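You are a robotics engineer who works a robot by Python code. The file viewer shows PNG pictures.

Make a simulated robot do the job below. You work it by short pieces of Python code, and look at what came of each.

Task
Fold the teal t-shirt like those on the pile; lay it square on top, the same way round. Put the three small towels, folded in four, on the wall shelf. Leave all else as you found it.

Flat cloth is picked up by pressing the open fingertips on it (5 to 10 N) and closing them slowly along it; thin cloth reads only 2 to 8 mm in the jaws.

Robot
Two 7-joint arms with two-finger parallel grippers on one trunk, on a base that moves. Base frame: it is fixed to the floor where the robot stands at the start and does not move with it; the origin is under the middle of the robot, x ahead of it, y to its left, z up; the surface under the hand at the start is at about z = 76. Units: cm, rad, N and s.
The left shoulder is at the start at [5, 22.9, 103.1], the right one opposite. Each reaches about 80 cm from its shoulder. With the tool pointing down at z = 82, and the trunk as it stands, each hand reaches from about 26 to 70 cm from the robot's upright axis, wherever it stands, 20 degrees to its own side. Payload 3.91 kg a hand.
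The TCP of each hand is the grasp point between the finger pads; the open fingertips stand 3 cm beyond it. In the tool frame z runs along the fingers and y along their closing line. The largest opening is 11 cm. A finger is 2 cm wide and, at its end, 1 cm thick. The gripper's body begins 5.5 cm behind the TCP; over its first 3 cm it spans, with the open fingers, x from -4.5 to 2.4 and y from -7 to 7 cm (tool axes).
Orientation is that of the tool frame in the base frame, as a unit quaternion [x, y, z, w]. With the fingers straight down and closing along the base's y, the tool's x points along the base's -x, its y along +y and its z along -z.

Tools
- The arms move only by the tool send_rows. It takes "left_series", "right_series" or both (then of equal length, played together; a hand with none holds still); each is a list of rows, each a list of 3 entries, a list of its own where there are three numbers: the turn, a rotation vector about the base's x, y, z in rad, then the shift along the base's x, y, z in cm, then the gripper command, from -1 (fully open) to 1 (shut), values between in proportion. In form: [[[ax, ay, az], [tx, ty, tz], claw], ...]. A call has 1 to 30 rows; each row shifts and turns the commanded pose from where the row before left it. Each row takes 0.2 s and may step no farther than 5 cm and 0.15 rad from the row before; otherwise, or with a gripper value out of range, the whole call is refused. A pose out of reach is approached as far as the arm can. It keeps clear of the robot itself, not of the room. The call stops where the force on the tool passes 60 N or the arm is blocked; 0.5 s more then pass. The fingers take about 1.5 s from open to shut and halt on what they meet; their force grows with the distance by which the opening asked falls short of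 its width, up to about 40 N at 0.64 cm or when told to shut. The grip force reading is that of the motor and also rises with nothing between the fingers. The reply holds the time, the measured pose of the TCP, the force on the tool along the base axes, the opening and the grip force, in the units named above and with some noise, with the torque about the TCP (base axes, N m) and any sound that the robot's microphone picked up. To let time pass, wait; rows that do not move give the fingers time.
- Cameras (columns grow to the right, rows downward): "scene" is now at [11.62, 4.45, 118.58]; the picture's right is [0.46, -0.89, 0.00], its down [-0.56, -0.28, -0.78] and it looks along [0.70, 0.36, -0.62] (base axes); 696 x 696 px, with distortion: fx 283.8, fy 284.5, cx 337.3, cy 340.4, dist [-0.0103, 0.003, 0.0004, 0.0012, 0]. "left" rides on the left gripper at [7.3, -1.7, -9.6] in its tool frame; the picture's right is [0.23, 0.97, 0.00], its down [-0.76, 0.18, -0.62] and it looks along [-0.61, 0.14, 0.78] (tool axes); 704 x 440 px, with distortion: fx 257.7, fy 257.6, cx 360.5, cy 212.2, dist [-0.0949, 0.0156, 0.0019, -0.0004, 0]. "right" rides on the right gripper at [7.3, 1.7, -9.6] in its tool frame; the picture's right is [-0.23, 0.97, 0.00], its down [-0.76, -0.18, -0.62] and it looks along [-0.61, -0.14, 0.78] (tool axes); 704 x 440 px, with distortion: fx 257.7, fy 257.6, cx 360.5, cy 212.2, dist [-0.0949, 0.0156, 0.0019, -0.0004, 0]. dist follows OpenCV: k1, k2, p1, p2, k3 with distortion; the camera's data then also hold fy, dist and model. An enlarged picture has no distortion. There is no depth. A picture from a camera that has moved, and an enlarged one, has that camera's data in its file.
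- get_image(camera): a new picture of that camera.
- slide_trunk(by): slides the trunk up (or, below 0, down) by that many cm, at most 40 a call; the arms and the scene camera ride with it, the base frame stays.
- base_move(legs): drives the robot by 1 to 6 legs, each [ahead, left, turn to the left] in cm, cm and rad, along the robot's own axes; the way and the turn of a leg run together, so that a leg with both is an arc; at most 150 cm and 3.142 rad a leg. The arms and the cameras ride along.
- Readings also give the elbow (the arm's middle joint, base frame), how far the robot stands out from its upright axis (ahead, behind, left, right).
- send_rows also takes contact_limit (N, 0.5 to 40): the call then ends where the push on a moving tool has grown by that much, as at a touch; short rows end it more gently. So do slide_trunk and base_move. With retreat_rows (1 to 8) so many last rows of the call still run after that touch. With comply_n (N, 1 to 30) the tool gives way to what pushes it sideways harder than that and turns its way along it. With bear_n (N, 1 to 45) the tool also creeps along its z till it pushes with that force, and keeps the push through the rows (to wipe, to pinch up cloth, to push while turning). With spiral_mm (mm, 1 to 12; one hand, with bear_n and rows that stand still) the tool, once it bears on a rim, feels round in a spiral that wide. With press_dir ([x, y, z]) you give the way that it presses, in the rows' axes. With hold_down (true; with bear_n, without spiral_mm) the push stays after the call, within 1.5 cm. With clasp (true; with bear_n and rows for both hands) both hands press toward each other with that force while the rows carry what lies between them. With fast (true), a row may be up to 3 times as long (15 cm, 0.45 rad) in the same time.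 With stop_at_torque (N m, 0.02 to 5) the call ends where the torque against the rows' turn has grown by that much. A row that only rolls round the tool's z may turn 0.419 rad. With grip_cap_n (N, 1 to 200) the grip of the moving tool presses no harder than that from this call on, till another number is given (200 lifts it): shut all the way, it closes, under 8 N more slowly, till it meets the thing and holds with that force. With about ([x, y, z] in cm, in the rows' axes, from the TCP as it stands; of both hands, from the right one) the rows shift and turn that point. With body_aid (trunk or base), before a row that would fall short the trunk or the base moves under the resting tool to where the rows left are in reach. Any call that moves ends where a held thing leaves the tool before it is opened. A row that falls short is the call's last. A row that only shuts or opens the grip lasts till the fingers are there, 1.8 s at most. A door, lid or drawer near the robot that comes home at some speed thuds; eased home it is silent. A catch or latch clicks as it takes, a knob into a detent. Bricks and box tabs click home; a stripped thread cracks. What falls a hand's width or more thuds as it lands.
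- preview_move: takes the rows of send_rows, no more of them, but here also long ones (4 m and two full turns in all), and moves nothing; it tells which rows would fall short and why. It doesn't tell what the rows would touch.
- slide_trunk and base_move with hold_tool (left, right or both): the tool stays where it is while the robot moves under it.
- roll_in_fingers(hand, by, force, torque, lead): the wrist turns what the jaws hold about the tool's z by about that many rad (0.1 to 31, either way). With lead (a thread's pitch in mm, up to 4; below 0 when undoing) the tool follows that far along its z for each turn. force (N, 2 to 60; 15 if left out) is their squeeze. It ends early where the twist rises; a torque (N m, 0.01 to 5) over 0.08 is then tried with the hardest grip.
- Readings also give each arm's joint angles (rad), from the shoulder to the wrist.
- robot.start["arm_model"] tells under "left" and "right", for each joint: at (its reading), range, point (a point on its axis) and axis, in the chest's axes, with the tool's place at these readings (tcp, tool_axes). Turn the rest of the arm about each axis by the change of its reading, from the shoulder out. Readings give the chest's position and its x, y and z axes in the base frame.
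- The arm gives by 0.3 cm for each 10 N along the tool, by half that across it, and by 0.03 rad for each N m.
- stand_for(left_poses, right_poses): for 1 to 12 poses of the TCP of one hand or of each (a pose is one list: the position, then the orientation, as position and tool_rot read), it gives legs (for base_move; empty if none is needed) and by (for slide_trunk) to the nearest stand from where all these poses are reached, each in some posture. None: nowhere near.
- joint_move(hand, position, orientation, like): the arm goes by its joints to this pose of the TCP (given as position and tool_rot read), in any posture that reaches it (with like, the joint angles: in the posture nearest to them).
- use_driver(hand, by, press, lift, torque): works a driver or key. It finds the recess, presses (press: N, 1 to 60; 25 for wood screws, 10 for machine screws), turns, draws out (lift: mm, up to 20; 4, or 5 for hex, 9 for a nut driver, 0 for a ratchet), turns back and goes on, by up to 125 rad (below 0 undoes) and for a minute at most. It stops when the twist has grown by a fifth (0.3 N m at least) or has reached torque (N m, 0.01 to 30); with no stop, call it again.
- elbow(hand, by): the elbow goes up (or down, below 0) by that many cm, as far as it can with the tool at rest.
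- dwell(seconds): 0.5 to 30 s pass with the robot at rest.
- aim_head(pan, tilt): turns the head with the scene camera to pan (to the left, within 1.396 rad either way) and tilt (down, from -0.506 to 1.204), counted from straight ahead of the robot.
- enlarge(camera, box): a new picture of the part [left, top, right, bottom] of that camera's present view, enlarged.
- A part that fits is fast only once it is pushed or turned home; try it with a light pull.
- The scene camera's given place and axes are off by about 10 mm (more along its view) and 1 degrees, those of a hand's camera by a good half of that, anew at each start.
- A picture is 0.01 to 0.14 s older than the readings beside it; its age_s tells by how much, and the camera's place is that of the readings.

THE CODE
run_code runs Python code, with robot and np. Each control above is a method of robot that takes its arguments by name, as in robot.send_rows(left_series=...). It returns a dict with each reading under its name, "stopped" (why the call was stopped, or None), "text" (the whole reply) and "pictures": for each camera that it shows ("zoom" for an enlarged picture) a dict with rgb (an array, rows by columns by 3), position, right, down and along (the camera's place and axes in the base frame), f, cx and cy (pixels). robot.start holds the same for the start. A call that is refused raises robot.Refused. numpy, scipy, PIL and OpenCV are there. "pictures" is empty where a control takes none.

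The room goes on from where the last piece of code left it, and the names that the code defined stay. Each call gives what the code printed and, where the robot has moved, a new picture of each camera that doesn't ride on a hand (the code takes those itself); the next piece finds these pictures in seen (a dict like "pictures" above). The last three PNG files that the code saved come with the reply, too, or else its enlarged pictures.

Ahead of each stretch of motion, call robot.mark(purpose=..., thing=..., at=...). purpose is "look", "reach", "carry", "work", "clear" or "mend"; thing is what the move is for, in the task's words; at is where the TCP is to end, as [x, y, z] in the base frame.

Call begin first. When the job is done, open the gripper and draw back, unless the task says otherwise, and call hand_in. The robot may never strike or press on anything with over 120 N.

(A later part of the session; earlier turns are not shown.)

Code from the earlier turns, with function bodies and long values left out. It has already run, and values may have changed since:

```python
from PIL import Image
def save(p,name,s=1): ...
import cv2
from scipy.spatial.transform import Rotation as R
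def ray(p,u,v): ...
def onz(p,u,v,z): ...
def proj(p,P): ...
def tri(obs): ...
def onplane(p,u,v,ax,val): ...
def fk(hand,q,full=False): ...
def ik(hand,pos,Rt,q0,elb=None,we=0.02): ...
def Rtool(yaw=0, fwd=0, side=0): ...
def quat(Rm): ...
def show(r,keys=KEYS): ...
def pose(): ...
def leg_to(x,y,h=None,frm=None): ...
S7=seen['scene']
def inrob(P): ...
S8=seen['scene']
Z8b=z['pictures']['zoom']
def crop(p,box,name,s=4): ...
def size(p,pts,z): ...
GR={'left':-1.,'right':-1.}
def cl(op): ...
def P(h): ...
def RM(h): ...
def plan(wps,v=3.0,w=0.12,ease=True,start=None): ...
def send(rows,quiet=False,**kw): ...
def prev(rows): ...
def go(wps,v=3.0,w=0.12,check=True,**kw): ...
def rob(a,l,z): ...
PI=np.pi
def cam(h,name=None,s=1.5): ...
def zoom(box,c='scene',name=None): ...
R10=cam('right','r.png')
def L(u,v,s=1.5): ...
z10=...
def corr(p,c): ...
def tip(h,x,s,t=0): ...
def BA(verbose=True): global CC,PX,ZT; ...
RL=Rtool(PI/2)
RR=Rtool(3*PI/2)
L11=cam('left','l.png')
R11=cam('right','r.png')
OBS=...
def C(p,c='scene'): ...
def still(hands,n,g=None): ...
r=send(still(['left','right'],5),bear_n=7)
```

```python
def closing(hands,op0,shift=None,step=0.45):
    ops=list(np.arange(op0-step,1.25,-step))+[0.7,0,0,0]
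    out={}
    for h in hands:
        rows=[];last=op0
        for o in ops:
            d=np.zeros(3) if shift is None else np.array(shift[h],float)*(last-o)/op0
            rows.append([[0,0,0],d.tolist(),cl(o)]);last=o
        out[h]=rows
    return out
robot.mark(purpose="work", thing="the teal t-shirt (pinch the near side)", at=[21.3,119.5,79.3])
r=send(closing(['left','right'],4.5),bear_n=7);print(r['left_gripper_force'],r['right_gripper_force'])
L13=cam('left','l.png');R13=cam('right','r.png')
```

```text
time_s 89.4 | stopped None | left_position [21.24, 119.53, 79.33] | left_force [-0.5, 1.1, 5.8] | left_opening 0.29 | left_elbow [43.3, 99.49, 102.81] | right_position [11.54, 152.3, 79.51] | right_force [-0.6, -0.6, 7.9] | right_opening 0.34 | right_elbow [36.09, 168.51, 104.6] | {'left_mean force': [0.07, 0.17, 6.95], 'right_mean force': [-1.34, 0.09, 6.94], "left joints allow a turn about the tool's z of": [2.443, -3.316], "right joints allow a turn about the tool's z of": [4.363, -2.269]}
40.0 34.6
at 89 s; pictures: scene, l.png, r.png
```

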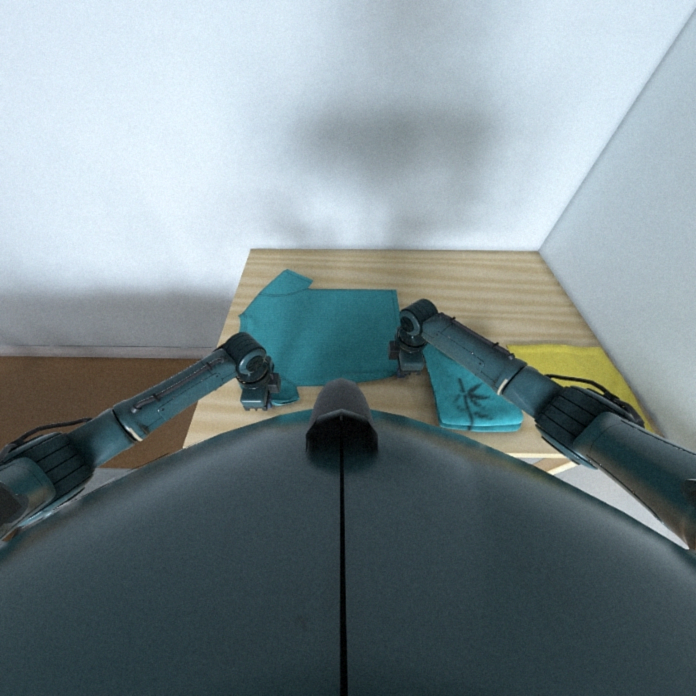

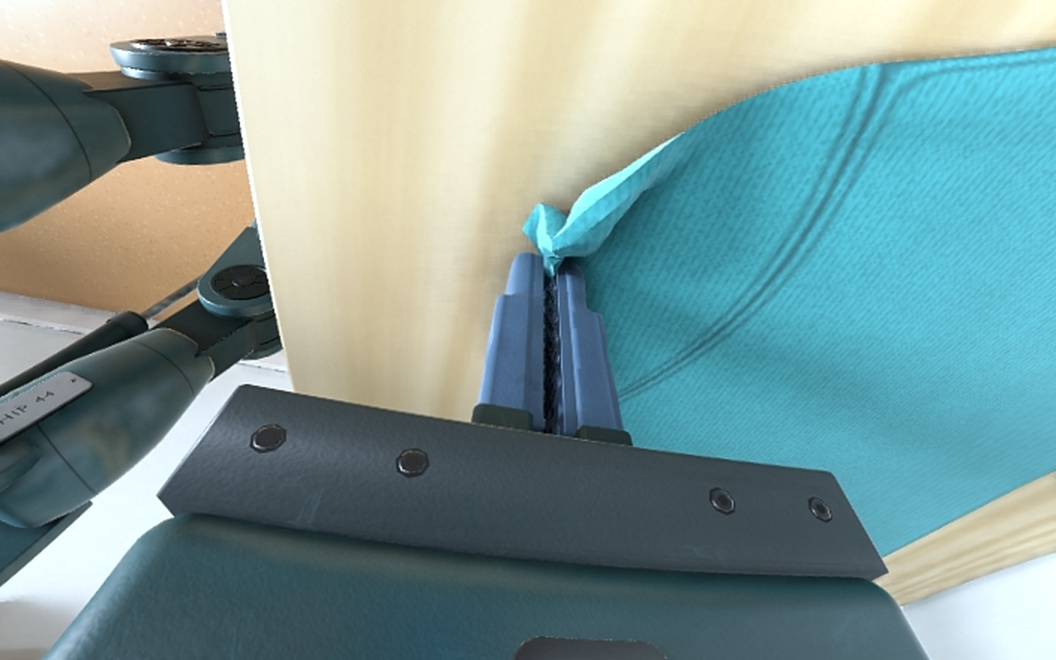

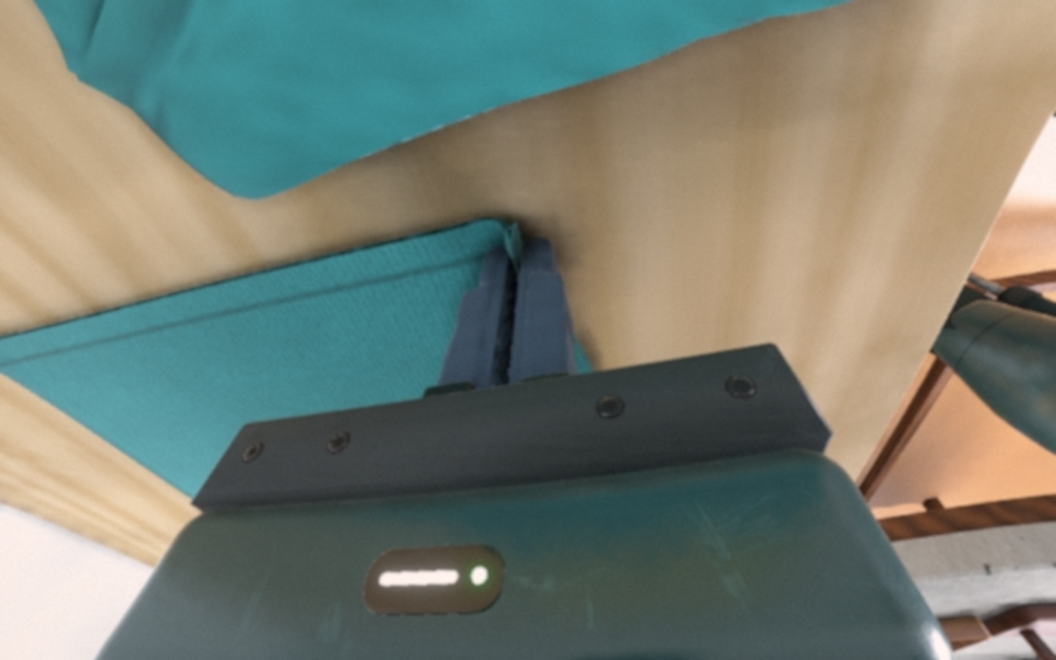

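```python
for d in(21,18,15):
    rows=plan({h:[(P(h)+[1.5,0,1.2],None,None),(P(h)+[d,0,1.5],None,None)] for h in('left','right')},v=[1,2]);prev(rows)
for tilt in(0.4,0.7):
  print(robot.preview_move(left_series=[[[0,0,0],[0,0,10],1],[[0,-tilt,0],[-9,0,-9],1]],right_series=[[[0,0,0],[10,0,10],1],[[0,-tilt,0],[0,0,-9],1]])['text'])
print(R.from_rotvec([0,-0.5,0]).apply([0,0,-1]))
```

```text
preview 13 rows: every row is in reach
preview 12 rows: every row is in reach
preview 10 rows: every row is in reach
every row is in reach
left hand would fall short: row 2 (row 2: the arm is stretched; short by 2.0 cm and 0.105 rad; the last pose is in reach with the trunk moved by -10.0 cm; with body_aid the robot looks for a place from which the rows are in reach)
[ 0.48  0.   -0.88]
at 89 s; pictures: scene
```

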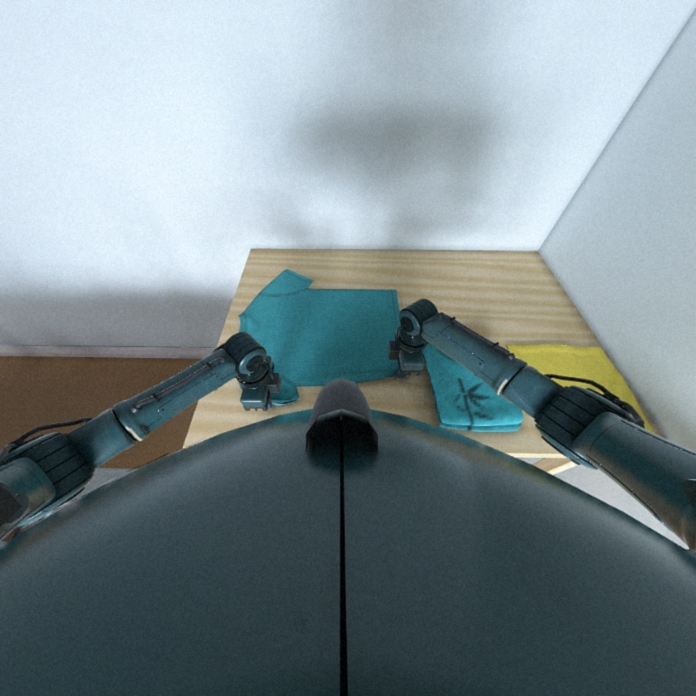

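```python
robot.mark(purpose="work", thing="the teal t-shirt (draw it nearer)", at=[42,119.5,83])
r=go({h:[(P(h)+[1.5,0,1.2],None,None),(P(h)+[14,0,2],None,None),(P(h)+[21,0,3.8],None,None)] for h in('left','right')},v=[0.8,1.5,1.3])
L14=cam('left','l.png');R14=cam('right','r.png');Z14=zoom([200,260,450,510],name='z.png')
```

```text
preview 18 rows: every row is in reach
time_s 93.4 | stopped None | left_position [42.33, 119.51, 82.85] | left_force [-0.5, 0.5, 0.0] | left_opening 0.29 | left_elbow [54.8, 92.3, 104.98] | right_position [32.68, 152.33, 82.91] | right_force [0.1, 0.1, -0.4] | right_opening 0.34 | right_elbow [47.89, 178.09, 103.32] | {"left joints allow a turn about the tool's z of": [3.491, -1.222], "right joints allow a turn about the tool's z of": [2.967, -3.316]}
at 94 s; pictures: scene, l.png, r.png, z.png
```

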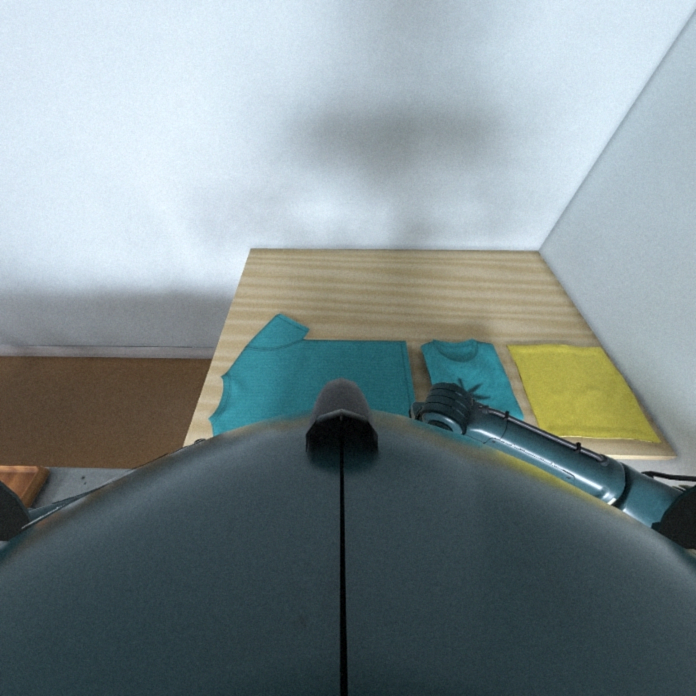

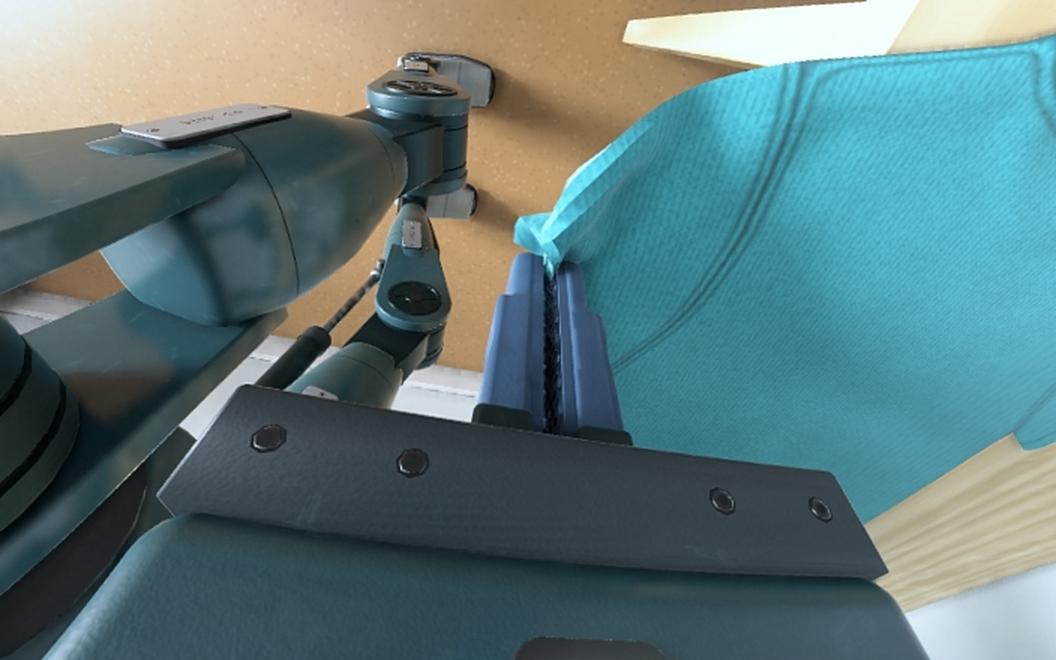

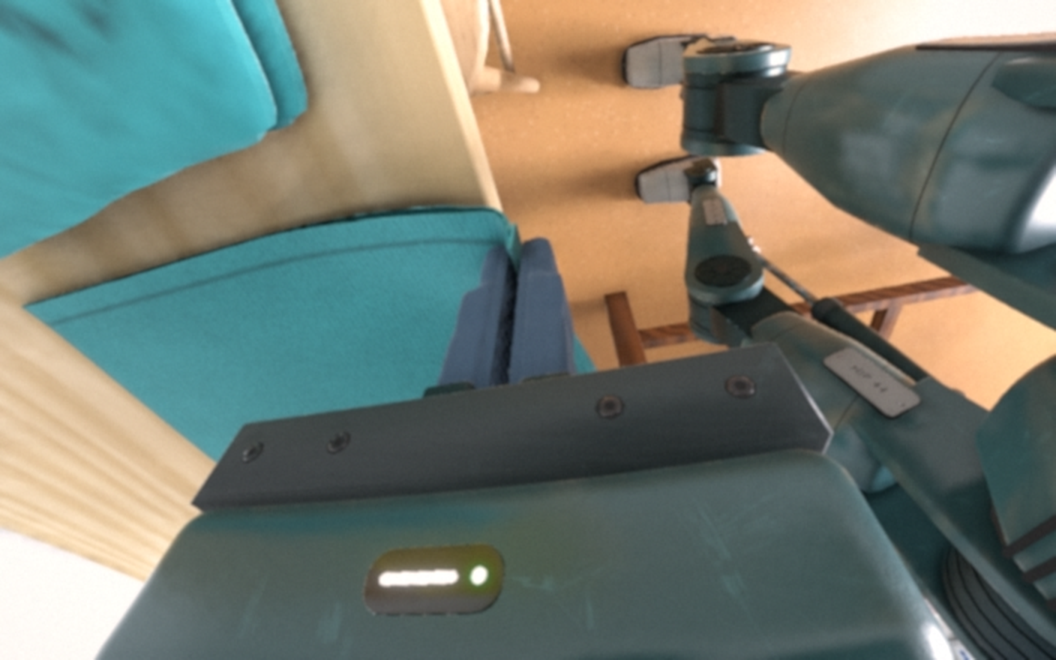

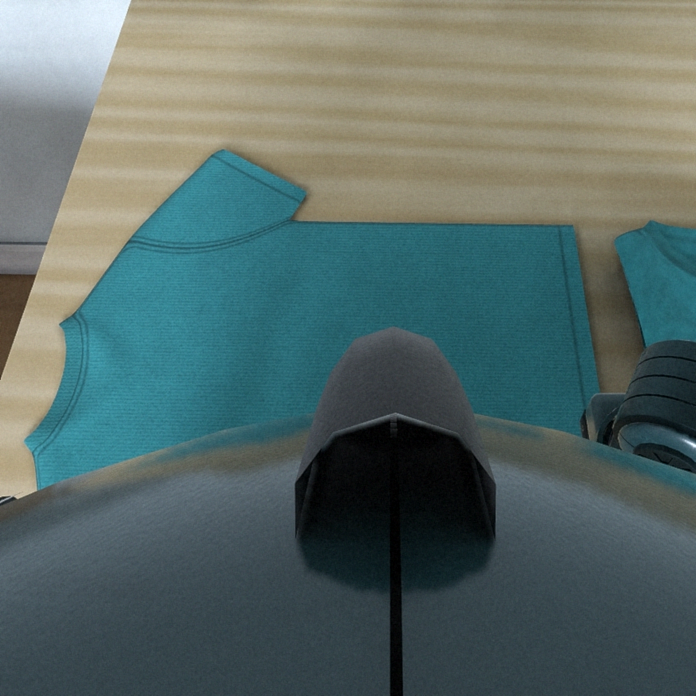

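```python
ZT_PRIOR=(76.15,0.15);G=BA(False);print(ZT,CC['scene'])
def top(p,c,z,xr,yr,name=None,s=14,grid=5,marks=()):
    """top-down view as the robot sees it: up = -x, right = +y"""
    q=C(p,c) if c else p
    xs=np.arange(xr[0],xr[1],1/s);ys=np.arange(yr[0],yr[1],1/s)
    X,Y=np.meshgrid(xs,ys,indexing='ij');Pp=np.stack([X,Y,np.full_like(X,z)],-1).reshape(-1,3)
    uv=proj(q,Pp);d=Pp-q['position'];dep=d@q['along'];bad=(dep<=0)|(dep/np.linalg.norm(d,axis=1)<0.42);uv[bad]=-10
    uv=uv.reshape(*X.shape,2).astype(np.float32)
    im=cv2.remap(np.asarray(p['rgb']).astype(np.uint8),uv[...,0],uv[...,1],cv2.INTER_CUBIC)
    ov=im.copy()
    if grid:
        for x in range(int(np.ceil(xr[0]/grid))*grid,int(xr[1])+1,grid):
            r_=int(round((x-xr[0])*s));cv2.line(ov,(0,r_),(im.shape[1],r_),(255,255,255),1)
        for y in range(int(np.ceil(yr[0]/grid))*grid,int(yr[1])+1,grid):
            c_=int(round((y-yr[0])*s));cv2.line(ov,(c_,0),(c_,im.shape[0]),(255,255,255),1)
        im=cv2.addWeighted(im,0.72,ov,0.28,0)
        for x in range(int(np.ceil(xr[0]/grid))*grid,int(xr[1])+1,grid): cv2.putText(im,str(x),(2,int((x-xr[0])*s)-2),0,0.42,(255,0,0),1)
        for y in range(int(np.ceil(yr[0]/grid))*grid,int(yr[1])+1,grid): cv2.putText(im,str(y),(int((y-yr[0])*s)+2,12),0,0.42,(255,0,0),1)
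    for m in marks: cv2.circle(im,(int((m[1]-yr[0])*s),int((m[0]-xr[0])*s)),4,(255,0,255),1)
    if name: Image.fromarray(im).save(name)
    return im
for k,v in dict(neckN=(25,440),neckF=(59,323),shF=(130,240),slF1=(223,149),slF2=(307,194),apF=(293,221),hemF=(575,226)).items(): print(k,onz(C(Z14),*v,ZT+.4),onz(C(Z14),*v,ZT+.4)-PX[k])
Z14b=zoom([400,320,540,460])
# pile corners in several views
for n,o in dict(TL=[(C(Z8b),155,204),(C(Z14),614,240),(C(R11,'right'),*L(291,169))],collL=[(C(Z8b),218,187),(C(Z14),652,220),(C(R11,'right'),*L(154,67)),(C(R10,'right'),*L(205,210))],NL=[(C(Z8b),195,418),(C(R14,'right'),*L(270,130))]).items(): print(n,tri(o))
top(Z14b,'scene',80.8,(0,35),(150,185),'t1.png',20);top(Z8b,'scene',80.8,(0,35),(150,185),'t2.png',20);save(Z14b,'z.png')
```

```text
76.08316527286547 [-0.15  0.62 -0.21 -0.02 -0.   -0.01]
neckN [ 25.01 105.98  76.48] [23.    0.82  0.19]
neckF [ 13.69 105.78  76.48] [22.86  0.58  0.08]
shF [  4.03 110.33  76.48] [23.2   0.44  0.  ]
slF1 [ -8.53 117.88  76.48] [22.98  0.39 -0.  ]
slF2 [ -2.33 127.63  76.48] [22.89  0.63 -0.04]
apF [  1.27 126.48  76.48] [23.11  0.56  0.01]
hemF [  1.29 155.26  76.48] [23.08  0.78  0.03]
TL (array([  5.02, 157.98,  79.16]), [0.18829149832872727, 0.06779932980775091, 0.19444927134827372])
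collL (array([  2.02, 162.22,  78.6 ]), [0.1739129641505368, 0.13872349458809588, 0.2190229216681035, 0.057335232128723886])
NL (array([ 24.59, 159.46,  77.78]), [0.30380324312575835, 0.30380324312575074])
at 94 s; pictures: t1.png, t2.png, z.png
```

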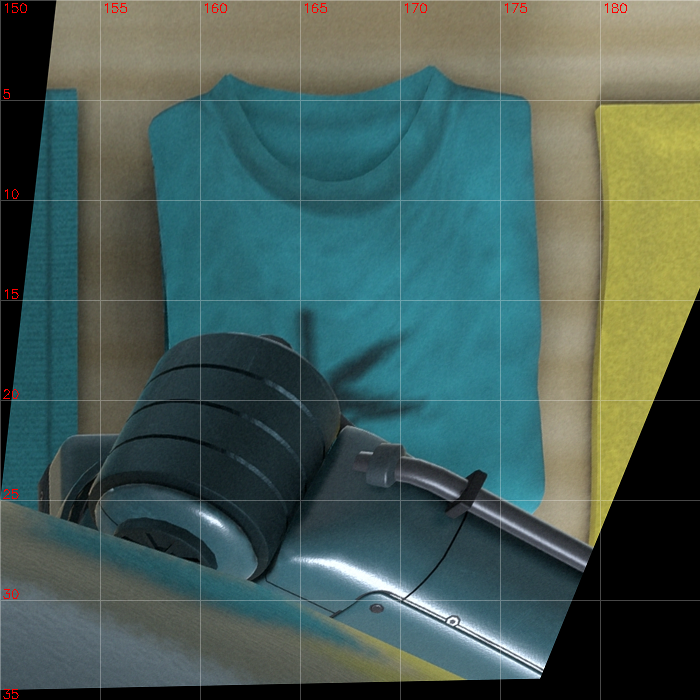

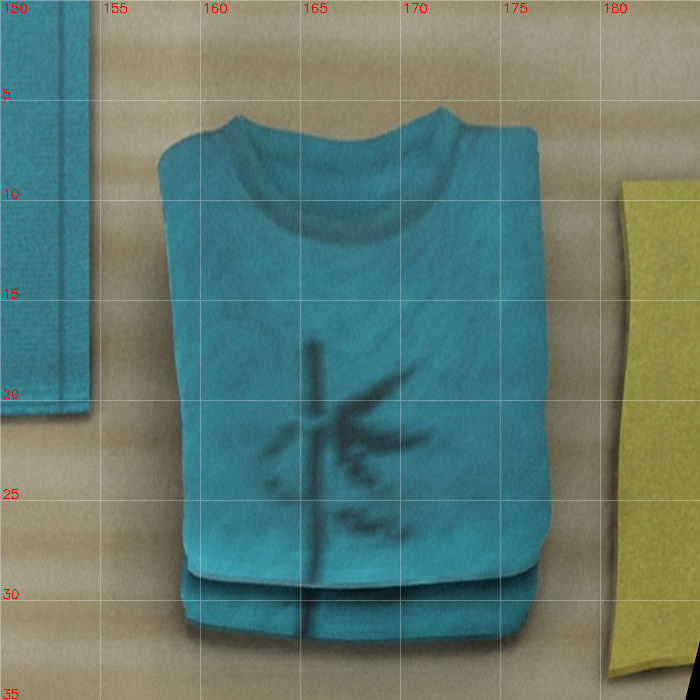

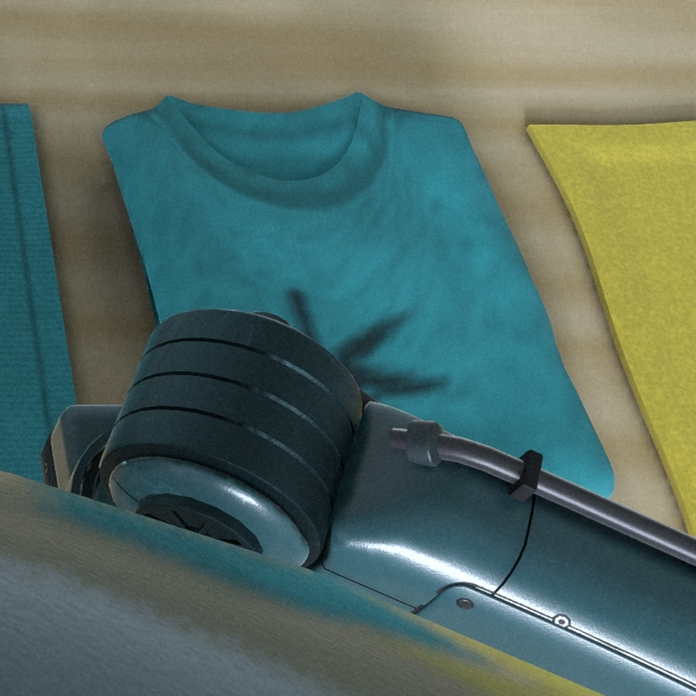

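```python
def Ry(a): return R.from_rotvec([0,a,0]).as_matrix()
def Rx(a): return R.from_rotvec([a,0,0]).as_matrix()
def Rz(a): return R.from_rotvec([0,0,a]).as_matrix()
def T(tip,Rm,g=None): return (np.array(tip,float)-3*Rm[:,2],Rm,g)     # waypoint given by the fingertip
def TIP(h): return P(h)+3*RM(h)[:,2]
robot.mark(purpose="work", thing="the teal t-shirt (fold the near side in)", at=[13.2,119.7,81.5])
r=go({'left':[T([37.3,119.6,86.3],Ry(-.15)@RL),T([28,119.7,89.2],Ry(-.35)@RL)],
      'right':[T([30.6,152.4,82.0],Ry(-.15)@RR),T([28,152.5,82.4],Ry(-.35)@RR)]},v=1.5)
if r['stopped'] is None:
    r=robot.slide_trunk(by=-13,hold_tool='both');show(r)
L15=cam('left','l.png');R15=cam('right','r.png')
```

```text
preview 14 rows: every row is in reach
time_s 96.9 | stopped None | left_position [26.9, 119.67, 92.03] | left_force [-0.2, 0.4, -0.1] | left_opening 0.29 | left_elbow [38.19, 95.5, 109.91] | right_position [26.94, 152.5, 85.24] | right_force [0.0, -0.1, -0.4] | right_opening 0.34 | right_elbow [40.7, 174.7, 104.4] | {"left joints allow a turn about the tool's z of": [2.443, -3.491], "right joints allow a turn about the tool's z of": [3.84, -2.443]}
time_s 99.4 | stopped None | left_position [26.92, 119.73, 92.04] | left_tool_rot [-0.694, 0.698, -0.126, 0.12] | left_force [-0.3, 0.3, 0.0] | left_opening 0.29 | left_joint angles [0.993, 0.707, -1.021, 1.997, 1.569, -2.018, -0.344] | left_elbow [35.08, 94.89, 101.69] | right_position [26.95, 152.47, 85.3] | right_tool_rot [0.696, 0.697, 0.122, 0.122] | right_force [-0.2, 0.2, -0.1] | right_opening 0.34 | right_joint angles [0.742, 0.63, -0.923, 1.951, 1.316, -2.012, -0.426] | right_elbow [36.89, 176.62, 95.91] | robot x, y, heading [60.77, 136.8, -3.13] | stands out [46.0, 30.0, 49.0, 47.0] | chest position [60.85,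 137.0, 114.25] | head pan, tilt [0.002, 0.901] | {}
at 99 s; pictures: scene, l.png, r.png
```

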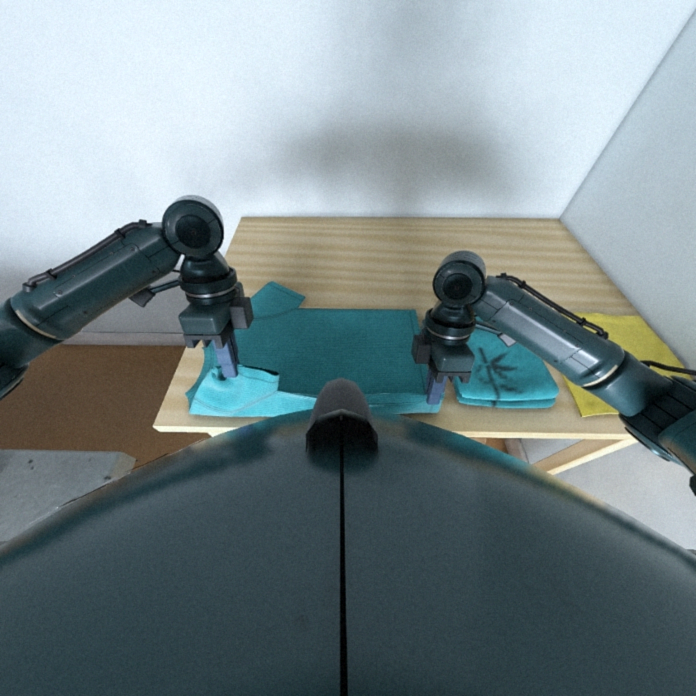

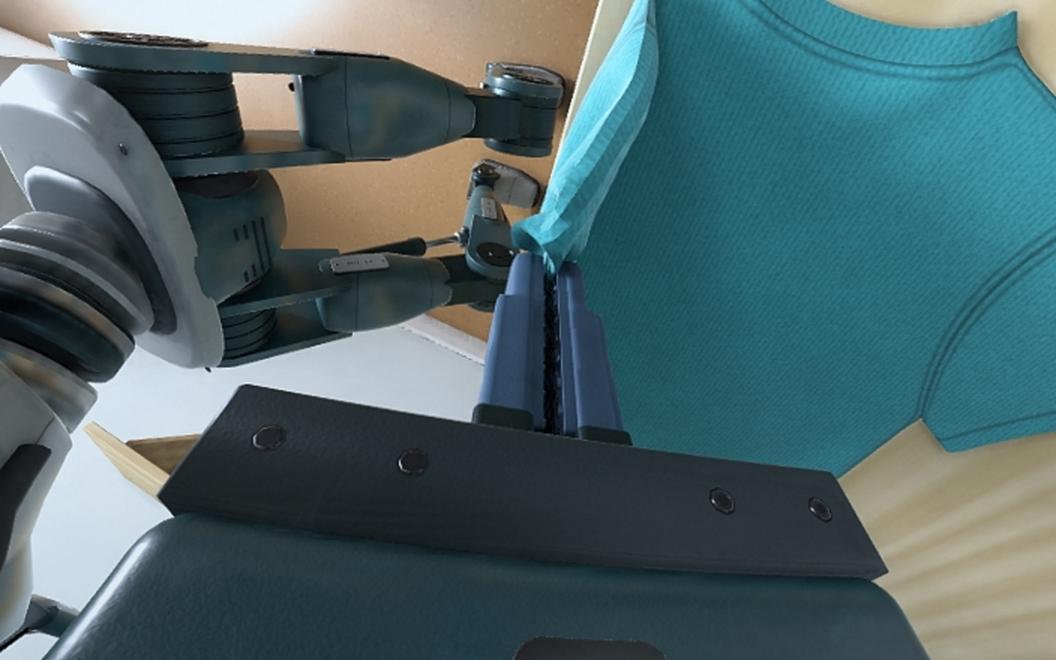

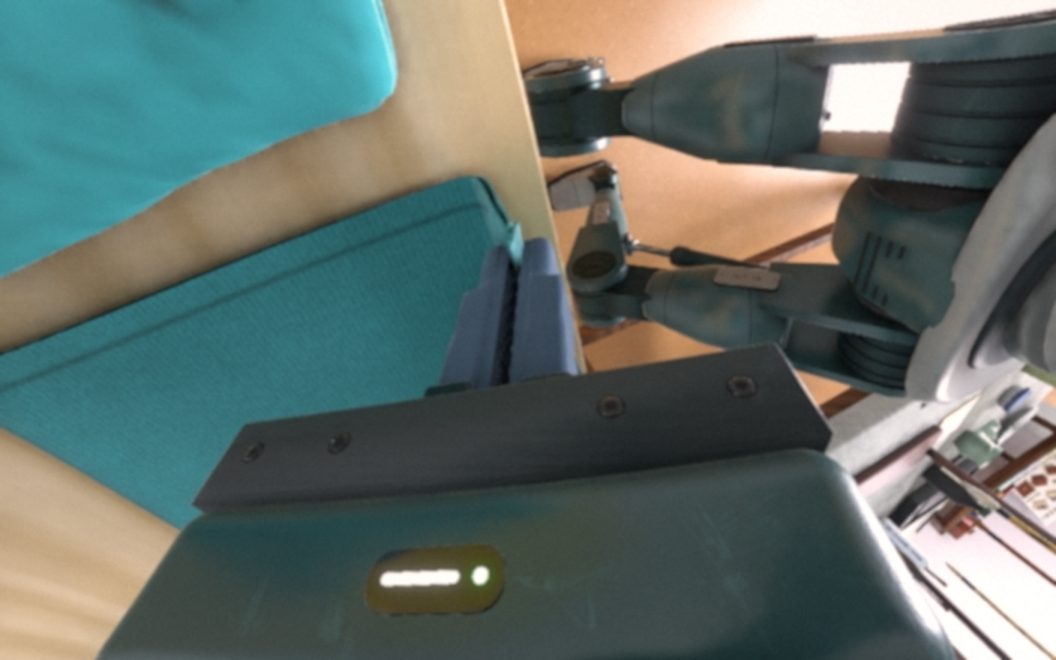

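```python
r=go({'left':[T([20.5,119.8,85.3],Ry(-.55)@RL),T([15.1,119.9,79.2],Ry(-.7)@RL)],
      'right':[T([26,152.6,81.3],Ry(-.55)@RR),T([24.6,152.7,78.7],Ry(-.7)@RR)]},v=1.4)
L16=cam('left','l.png');R16=cam('right','r.png');Z16=zoom([160,220,480,460],name='z.png')
```

```text
preview 14 rows: every row is in reach
time_s 102.7 | stopped None | left_position [13.23, 119.85, 81.44] | left_force [0.1, 0.5, 0.0] | left_opening 0.29 | left_elbow [27.28, 107.6, 104.39] | right_position [22.72, 152.73, 80.93] | right_force [-0.1, -0.1, -0.3] | right_opening 0.32 | right_elbow [30.89, 173.89, 101.6] | {"left joints allow a turn about the tool's z of": [1.92, -4.014], "right joints allow a turn about the tool's z of": [3.665, -2.269]}
at 103 s; pictures: scene, l.png, r.png, z.png
```

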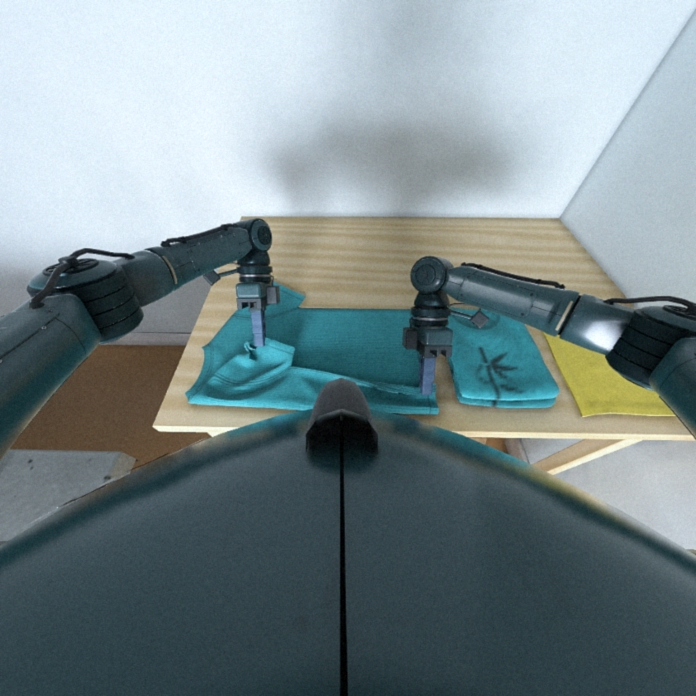

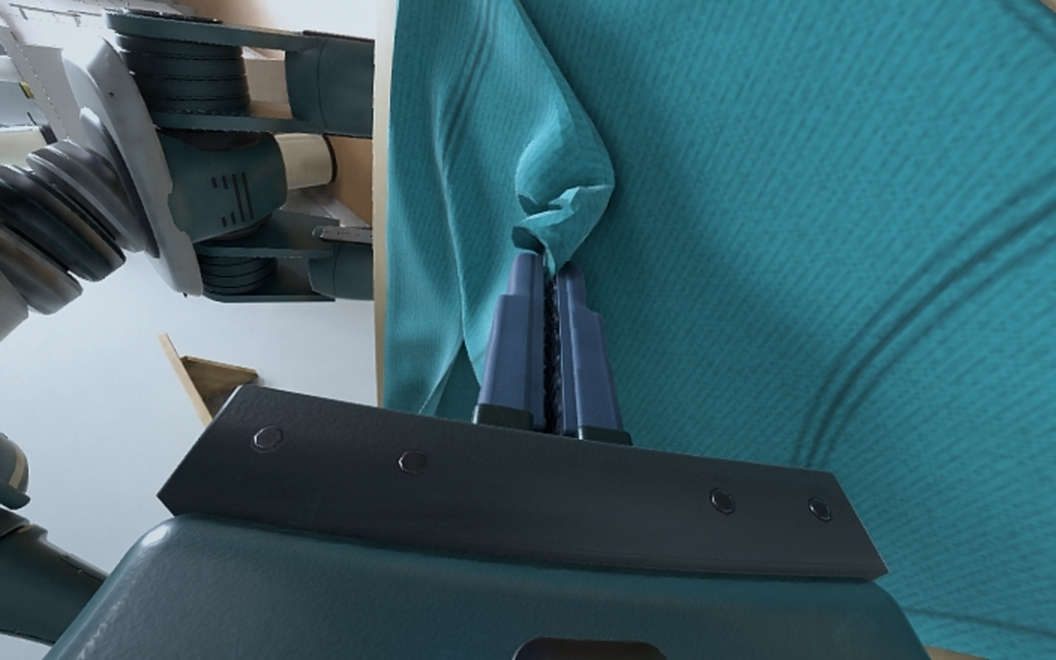

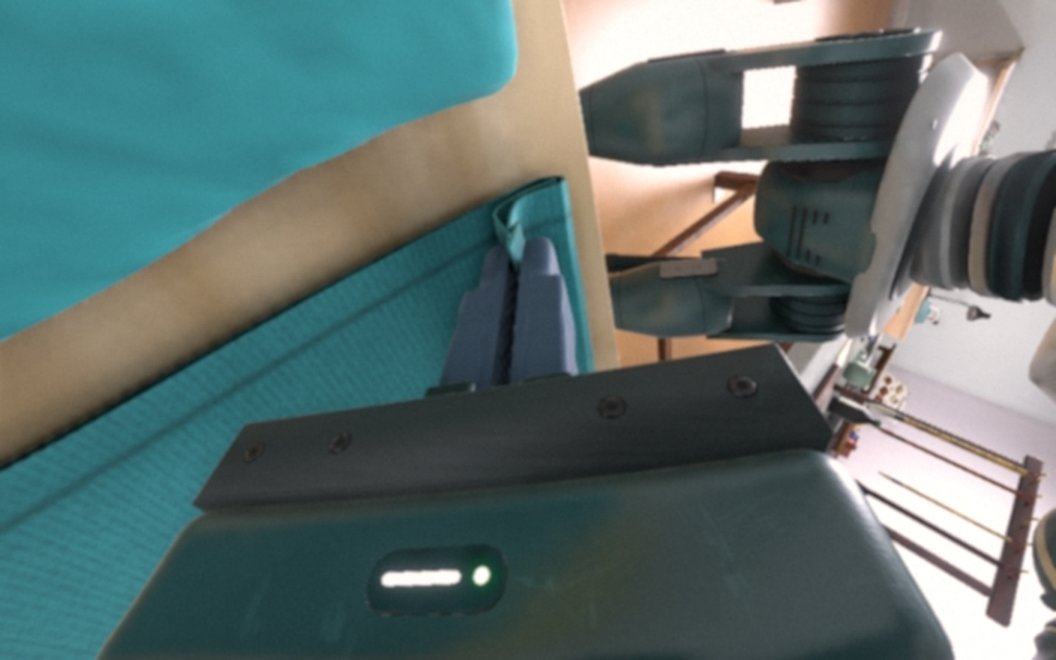

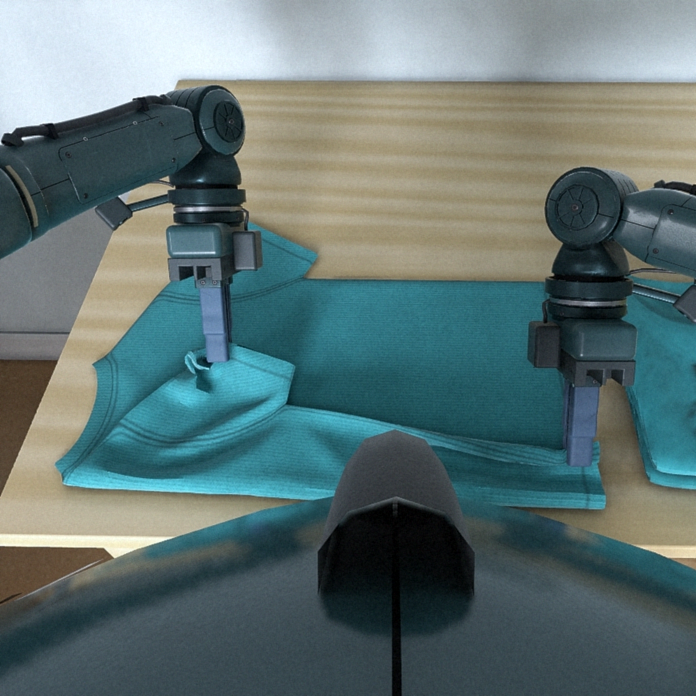

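```python
top(Z16,'scene',ZT+.5,(-12,35),(100,165),'t1.png',15)
print([onz(C(Z16),u,v,ZT+.3) for u,v in[(63,486),(200,495),(320,499),(490,506),(605,508)]], onz(C(Z16),320,280,ZT+.4),onz(C(Z16),540,282,ZT+.4))
print(onz(C(R16,'right'),*L(566,177),ZT+.4))
```

```text
[array([ 27.22, 107.38,  76.38]), array([ 27.81, 119.76,  76.38]), array([ 27.95, 130.4 ,  76.38]), array([ 28.28, 145.31,  76.38]), array([ 28.25, 155.32,  76.38])] [  1.6  128.12  76.48] [  1.37 153.14  76.48]
[ 29.37 154.09  76.48]
at 103 s; pictures: t1.png
```

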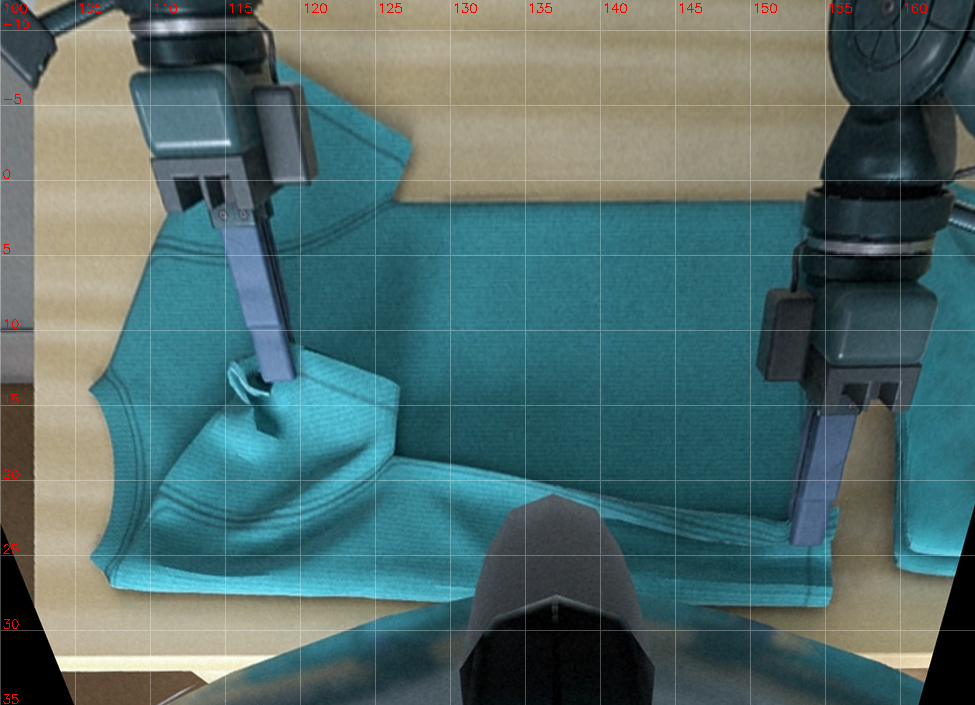

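```python
robot.mark(purpose="clear", thing="the teal t-shirt's near flap", at=[8,119.5,86])
r=send(still(['left','right'],2,cl(2.6)),quiet=True);print(r['left_opening'],r['right_opening'])
L17=cam('left');R17=cam('right')
r=go({'left':[T([12,119.7,78.6],Ry(-.45)@RL),T([9,119.3,78.8],Ry(-.25)@RL),T([6.5,119.3,83],Ry(-.1)@RL,cl(3.6))],
      'right':[T([22,152.7,78.2],Ry(-.45)@RR),T([19,152.8,78.3],Ry(-.25)@RR),T([14,153,83],Ry(-.1)@RR,cl(3.6))]},v=[1.2,1.2,2.5])
Z18=zoom([160,220,480,460],name='z.png')
Image.fromarray(np.hstack([L17['rgb'][100:330,250:500],R17['rgb'][80:310,220:470]]).astype(np.uint8)).resize((1250,575),Image.BICUBIC).save('h.png')
top(Z18,'scene',ZT+.5,(-12,35),(100,165),'t1.png',15)
```

```text
2.6 2.62
preview 8 rows: every row is in reach
time_s 105.6 | stopped None | left_position [6.14, 119.31, 85.98] | left_force [-0.3, 0.3, 0.0] | left_opening 3.43 | left_elbow [28.11, 101.71, 108.6] | right_position [13.64, 153.01, 85.93] | right_force [0.1, 0.7, -0.2] | right_opening 3.42 | right_elbow [30.7, 176.3, 105.51] | {"left joints allow a turn about the tool's z of": [2.094, -3.84], "right joints allow a turn about the tool's z of": [3.665, -2.269]}
at 106 s; pictures: scene, z.png, h.png, t1.png
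```

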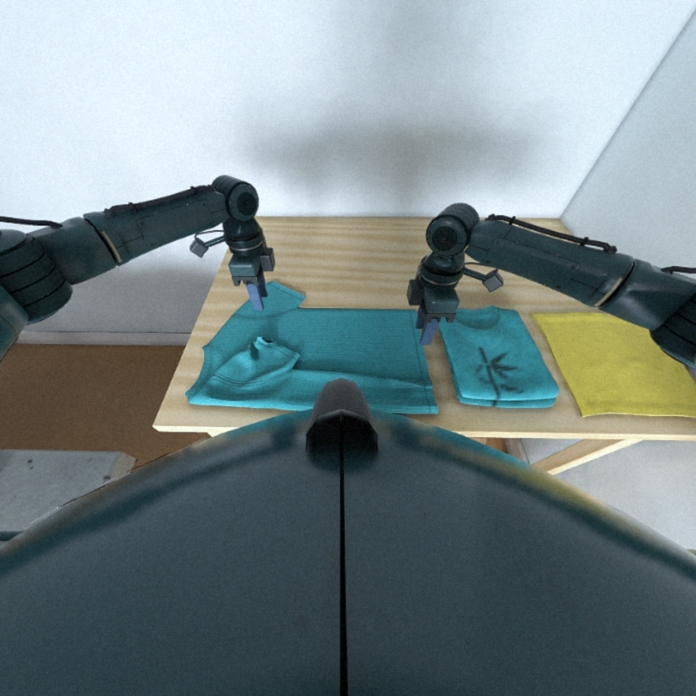

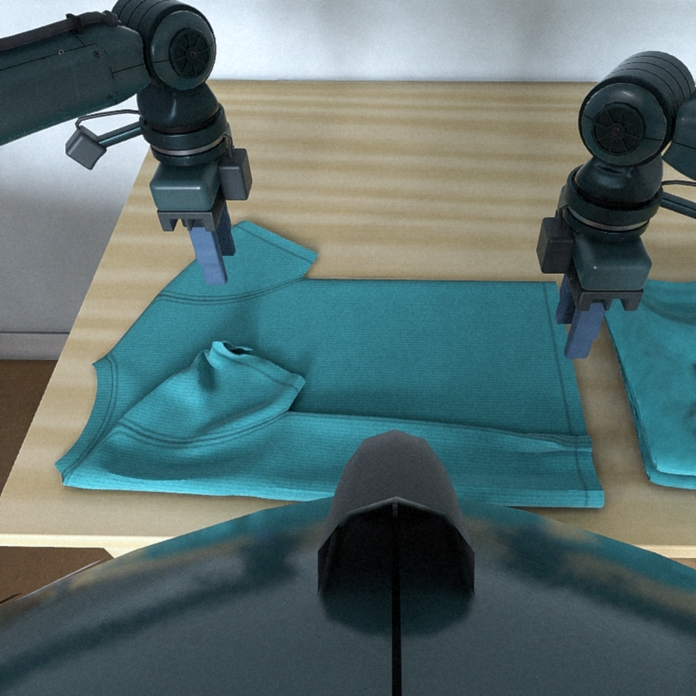

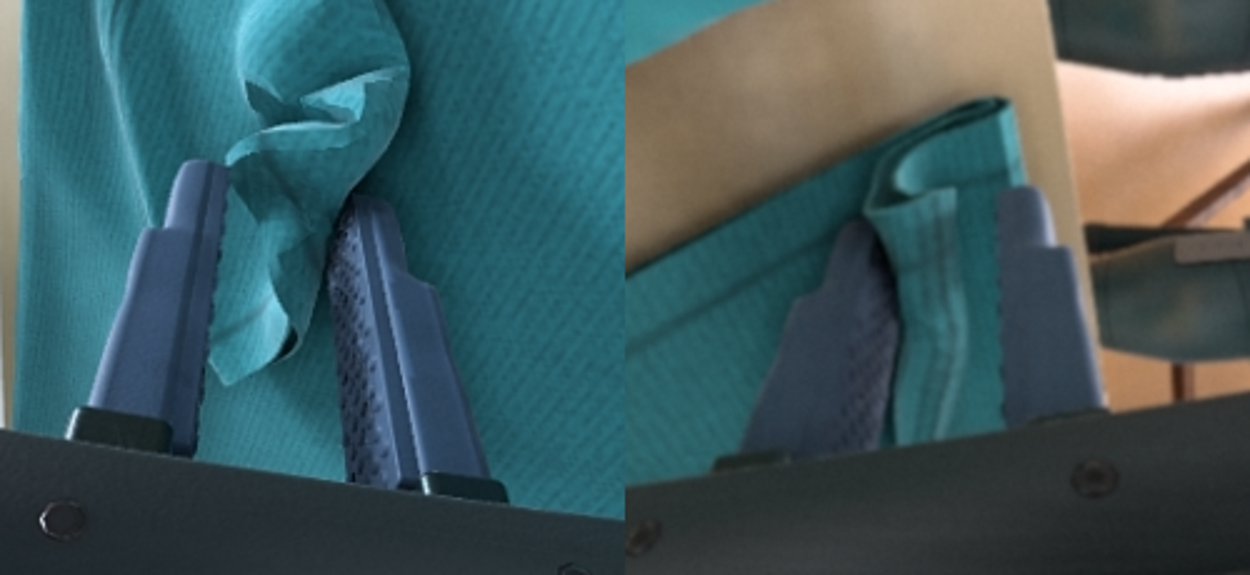

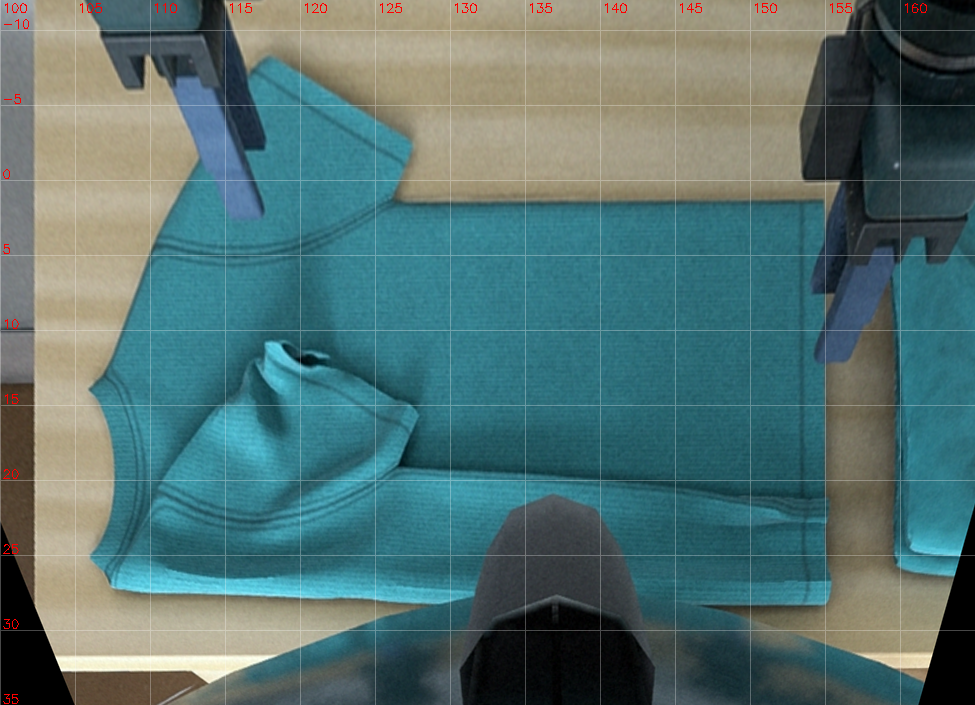

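```python
# knee front from two hand pictures (right knee: R15 ; left knee: L15), at the legs' y
print('right knee',onplane(C(R15,'right'),*L(523,110),1,147),'left knee',onplane(C(L15,'left'),*L(560,110),1,127),tri([(C(L15,'left'),*L(497,256)),(C(R15,'right'),*L(560,70))]))
print('stool seat',[onz(C(S8),u,v,45) for u,v in[(342,368),(406,368),(375,390)]], 'feet',onz(C(S8),340,441,0),onz(C(S8),399,442,0), onz(C(R14,'right'),*L(538,86),0))
print(tri([(C(S8),375,388),(C(S7),243,250)]))
s=robot.stand_for(left_poses=[[[-6.1,120,79.3],quat(RL)]],right_poses=[[[2.9,153,79.4],quat(RR)]]);print(s['text'])
L18=cam('left','l.png');R18=cam('right','r.png')
```

```text
right knee [ 47.73 147.    15.31] left knee [ 54.34 127.    -2.57] (array([ 50.62, 153.59,  31.62]), [0.09877671577341611, 0.09877671577341281])
stool seat [array([ 21.07, 151.74,  45.  ]), array([ 20.44, 180.14,  45.  ]), array([ 32.61, 165.49,  45.  ])] feet [ 32.85 151.41   0.  ] [ 32.73 182.31   0.  ] [ 32.24 149.59   0.  ]
(array([ 32.04, 166.89,  44.75]), [1.4206934640551676, 1.420693464055228])
Traceback (most recent call last):
  File "code45", line 6, in <module>
    s=robot.stand_for(left_poses=[[[-6.1,120,79.3],quat(RL)]],right_poses=[[[2.9,153,79.4],quat(RR)]]);print(s['text'])
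Refused: a pose must be a list of 7 entries
at 106 s; pictures: none, as the robot has not moved
```

```python
robot.mark(purpose="reach", thing="the teal t-shirt's far sleeve and hem corner", at=[-6.1,120,81.5])
r=robot.base_move(legs=[leg_to(59,133,np.radians(168))]);show(r,['stopped','robot x, y, heading','left_position','right_position','left_elbow'])
r=go({'left':[([-6.1,120,81.8],RL,cl(3.6))],'right':[([2.7,153,81.8],RR,cl(3.6))]},v=2.5)
L19=cam('left','l.png');R19=cam('right','r.png')
```

```text
stopped None | robot x, y, heading [59.07, 133.46, 2.929] | left_position [1.9, 127.98, 85.98] | right_position [16.72, 159.18, 85.93] | left_elbow [19.5, 105.91, 108.62] | {}
preview 8 rows: every row is in reach
time_s 109.1 | stopped None | left_position [-6.1, 120.02, 81.82] | left_force [0.0, 0.5, 0.0] | left_opening 3.43 | left_elbow [19.81, 106.01, 106.79] | right_position [2.66, 152.99, 81.77] | right_force [0.0, 0.1, -0.3] | right_opening 3.42 | right_elbow [30.32, 164.1, 105.09] | {"left joints allow a turn about the tool's z of": [1.92, -4.014], "right joints allow a turn about the tool's z of": [4.189, -1.745]}
at 109 s; pictures: scene, l.png, r.png
```

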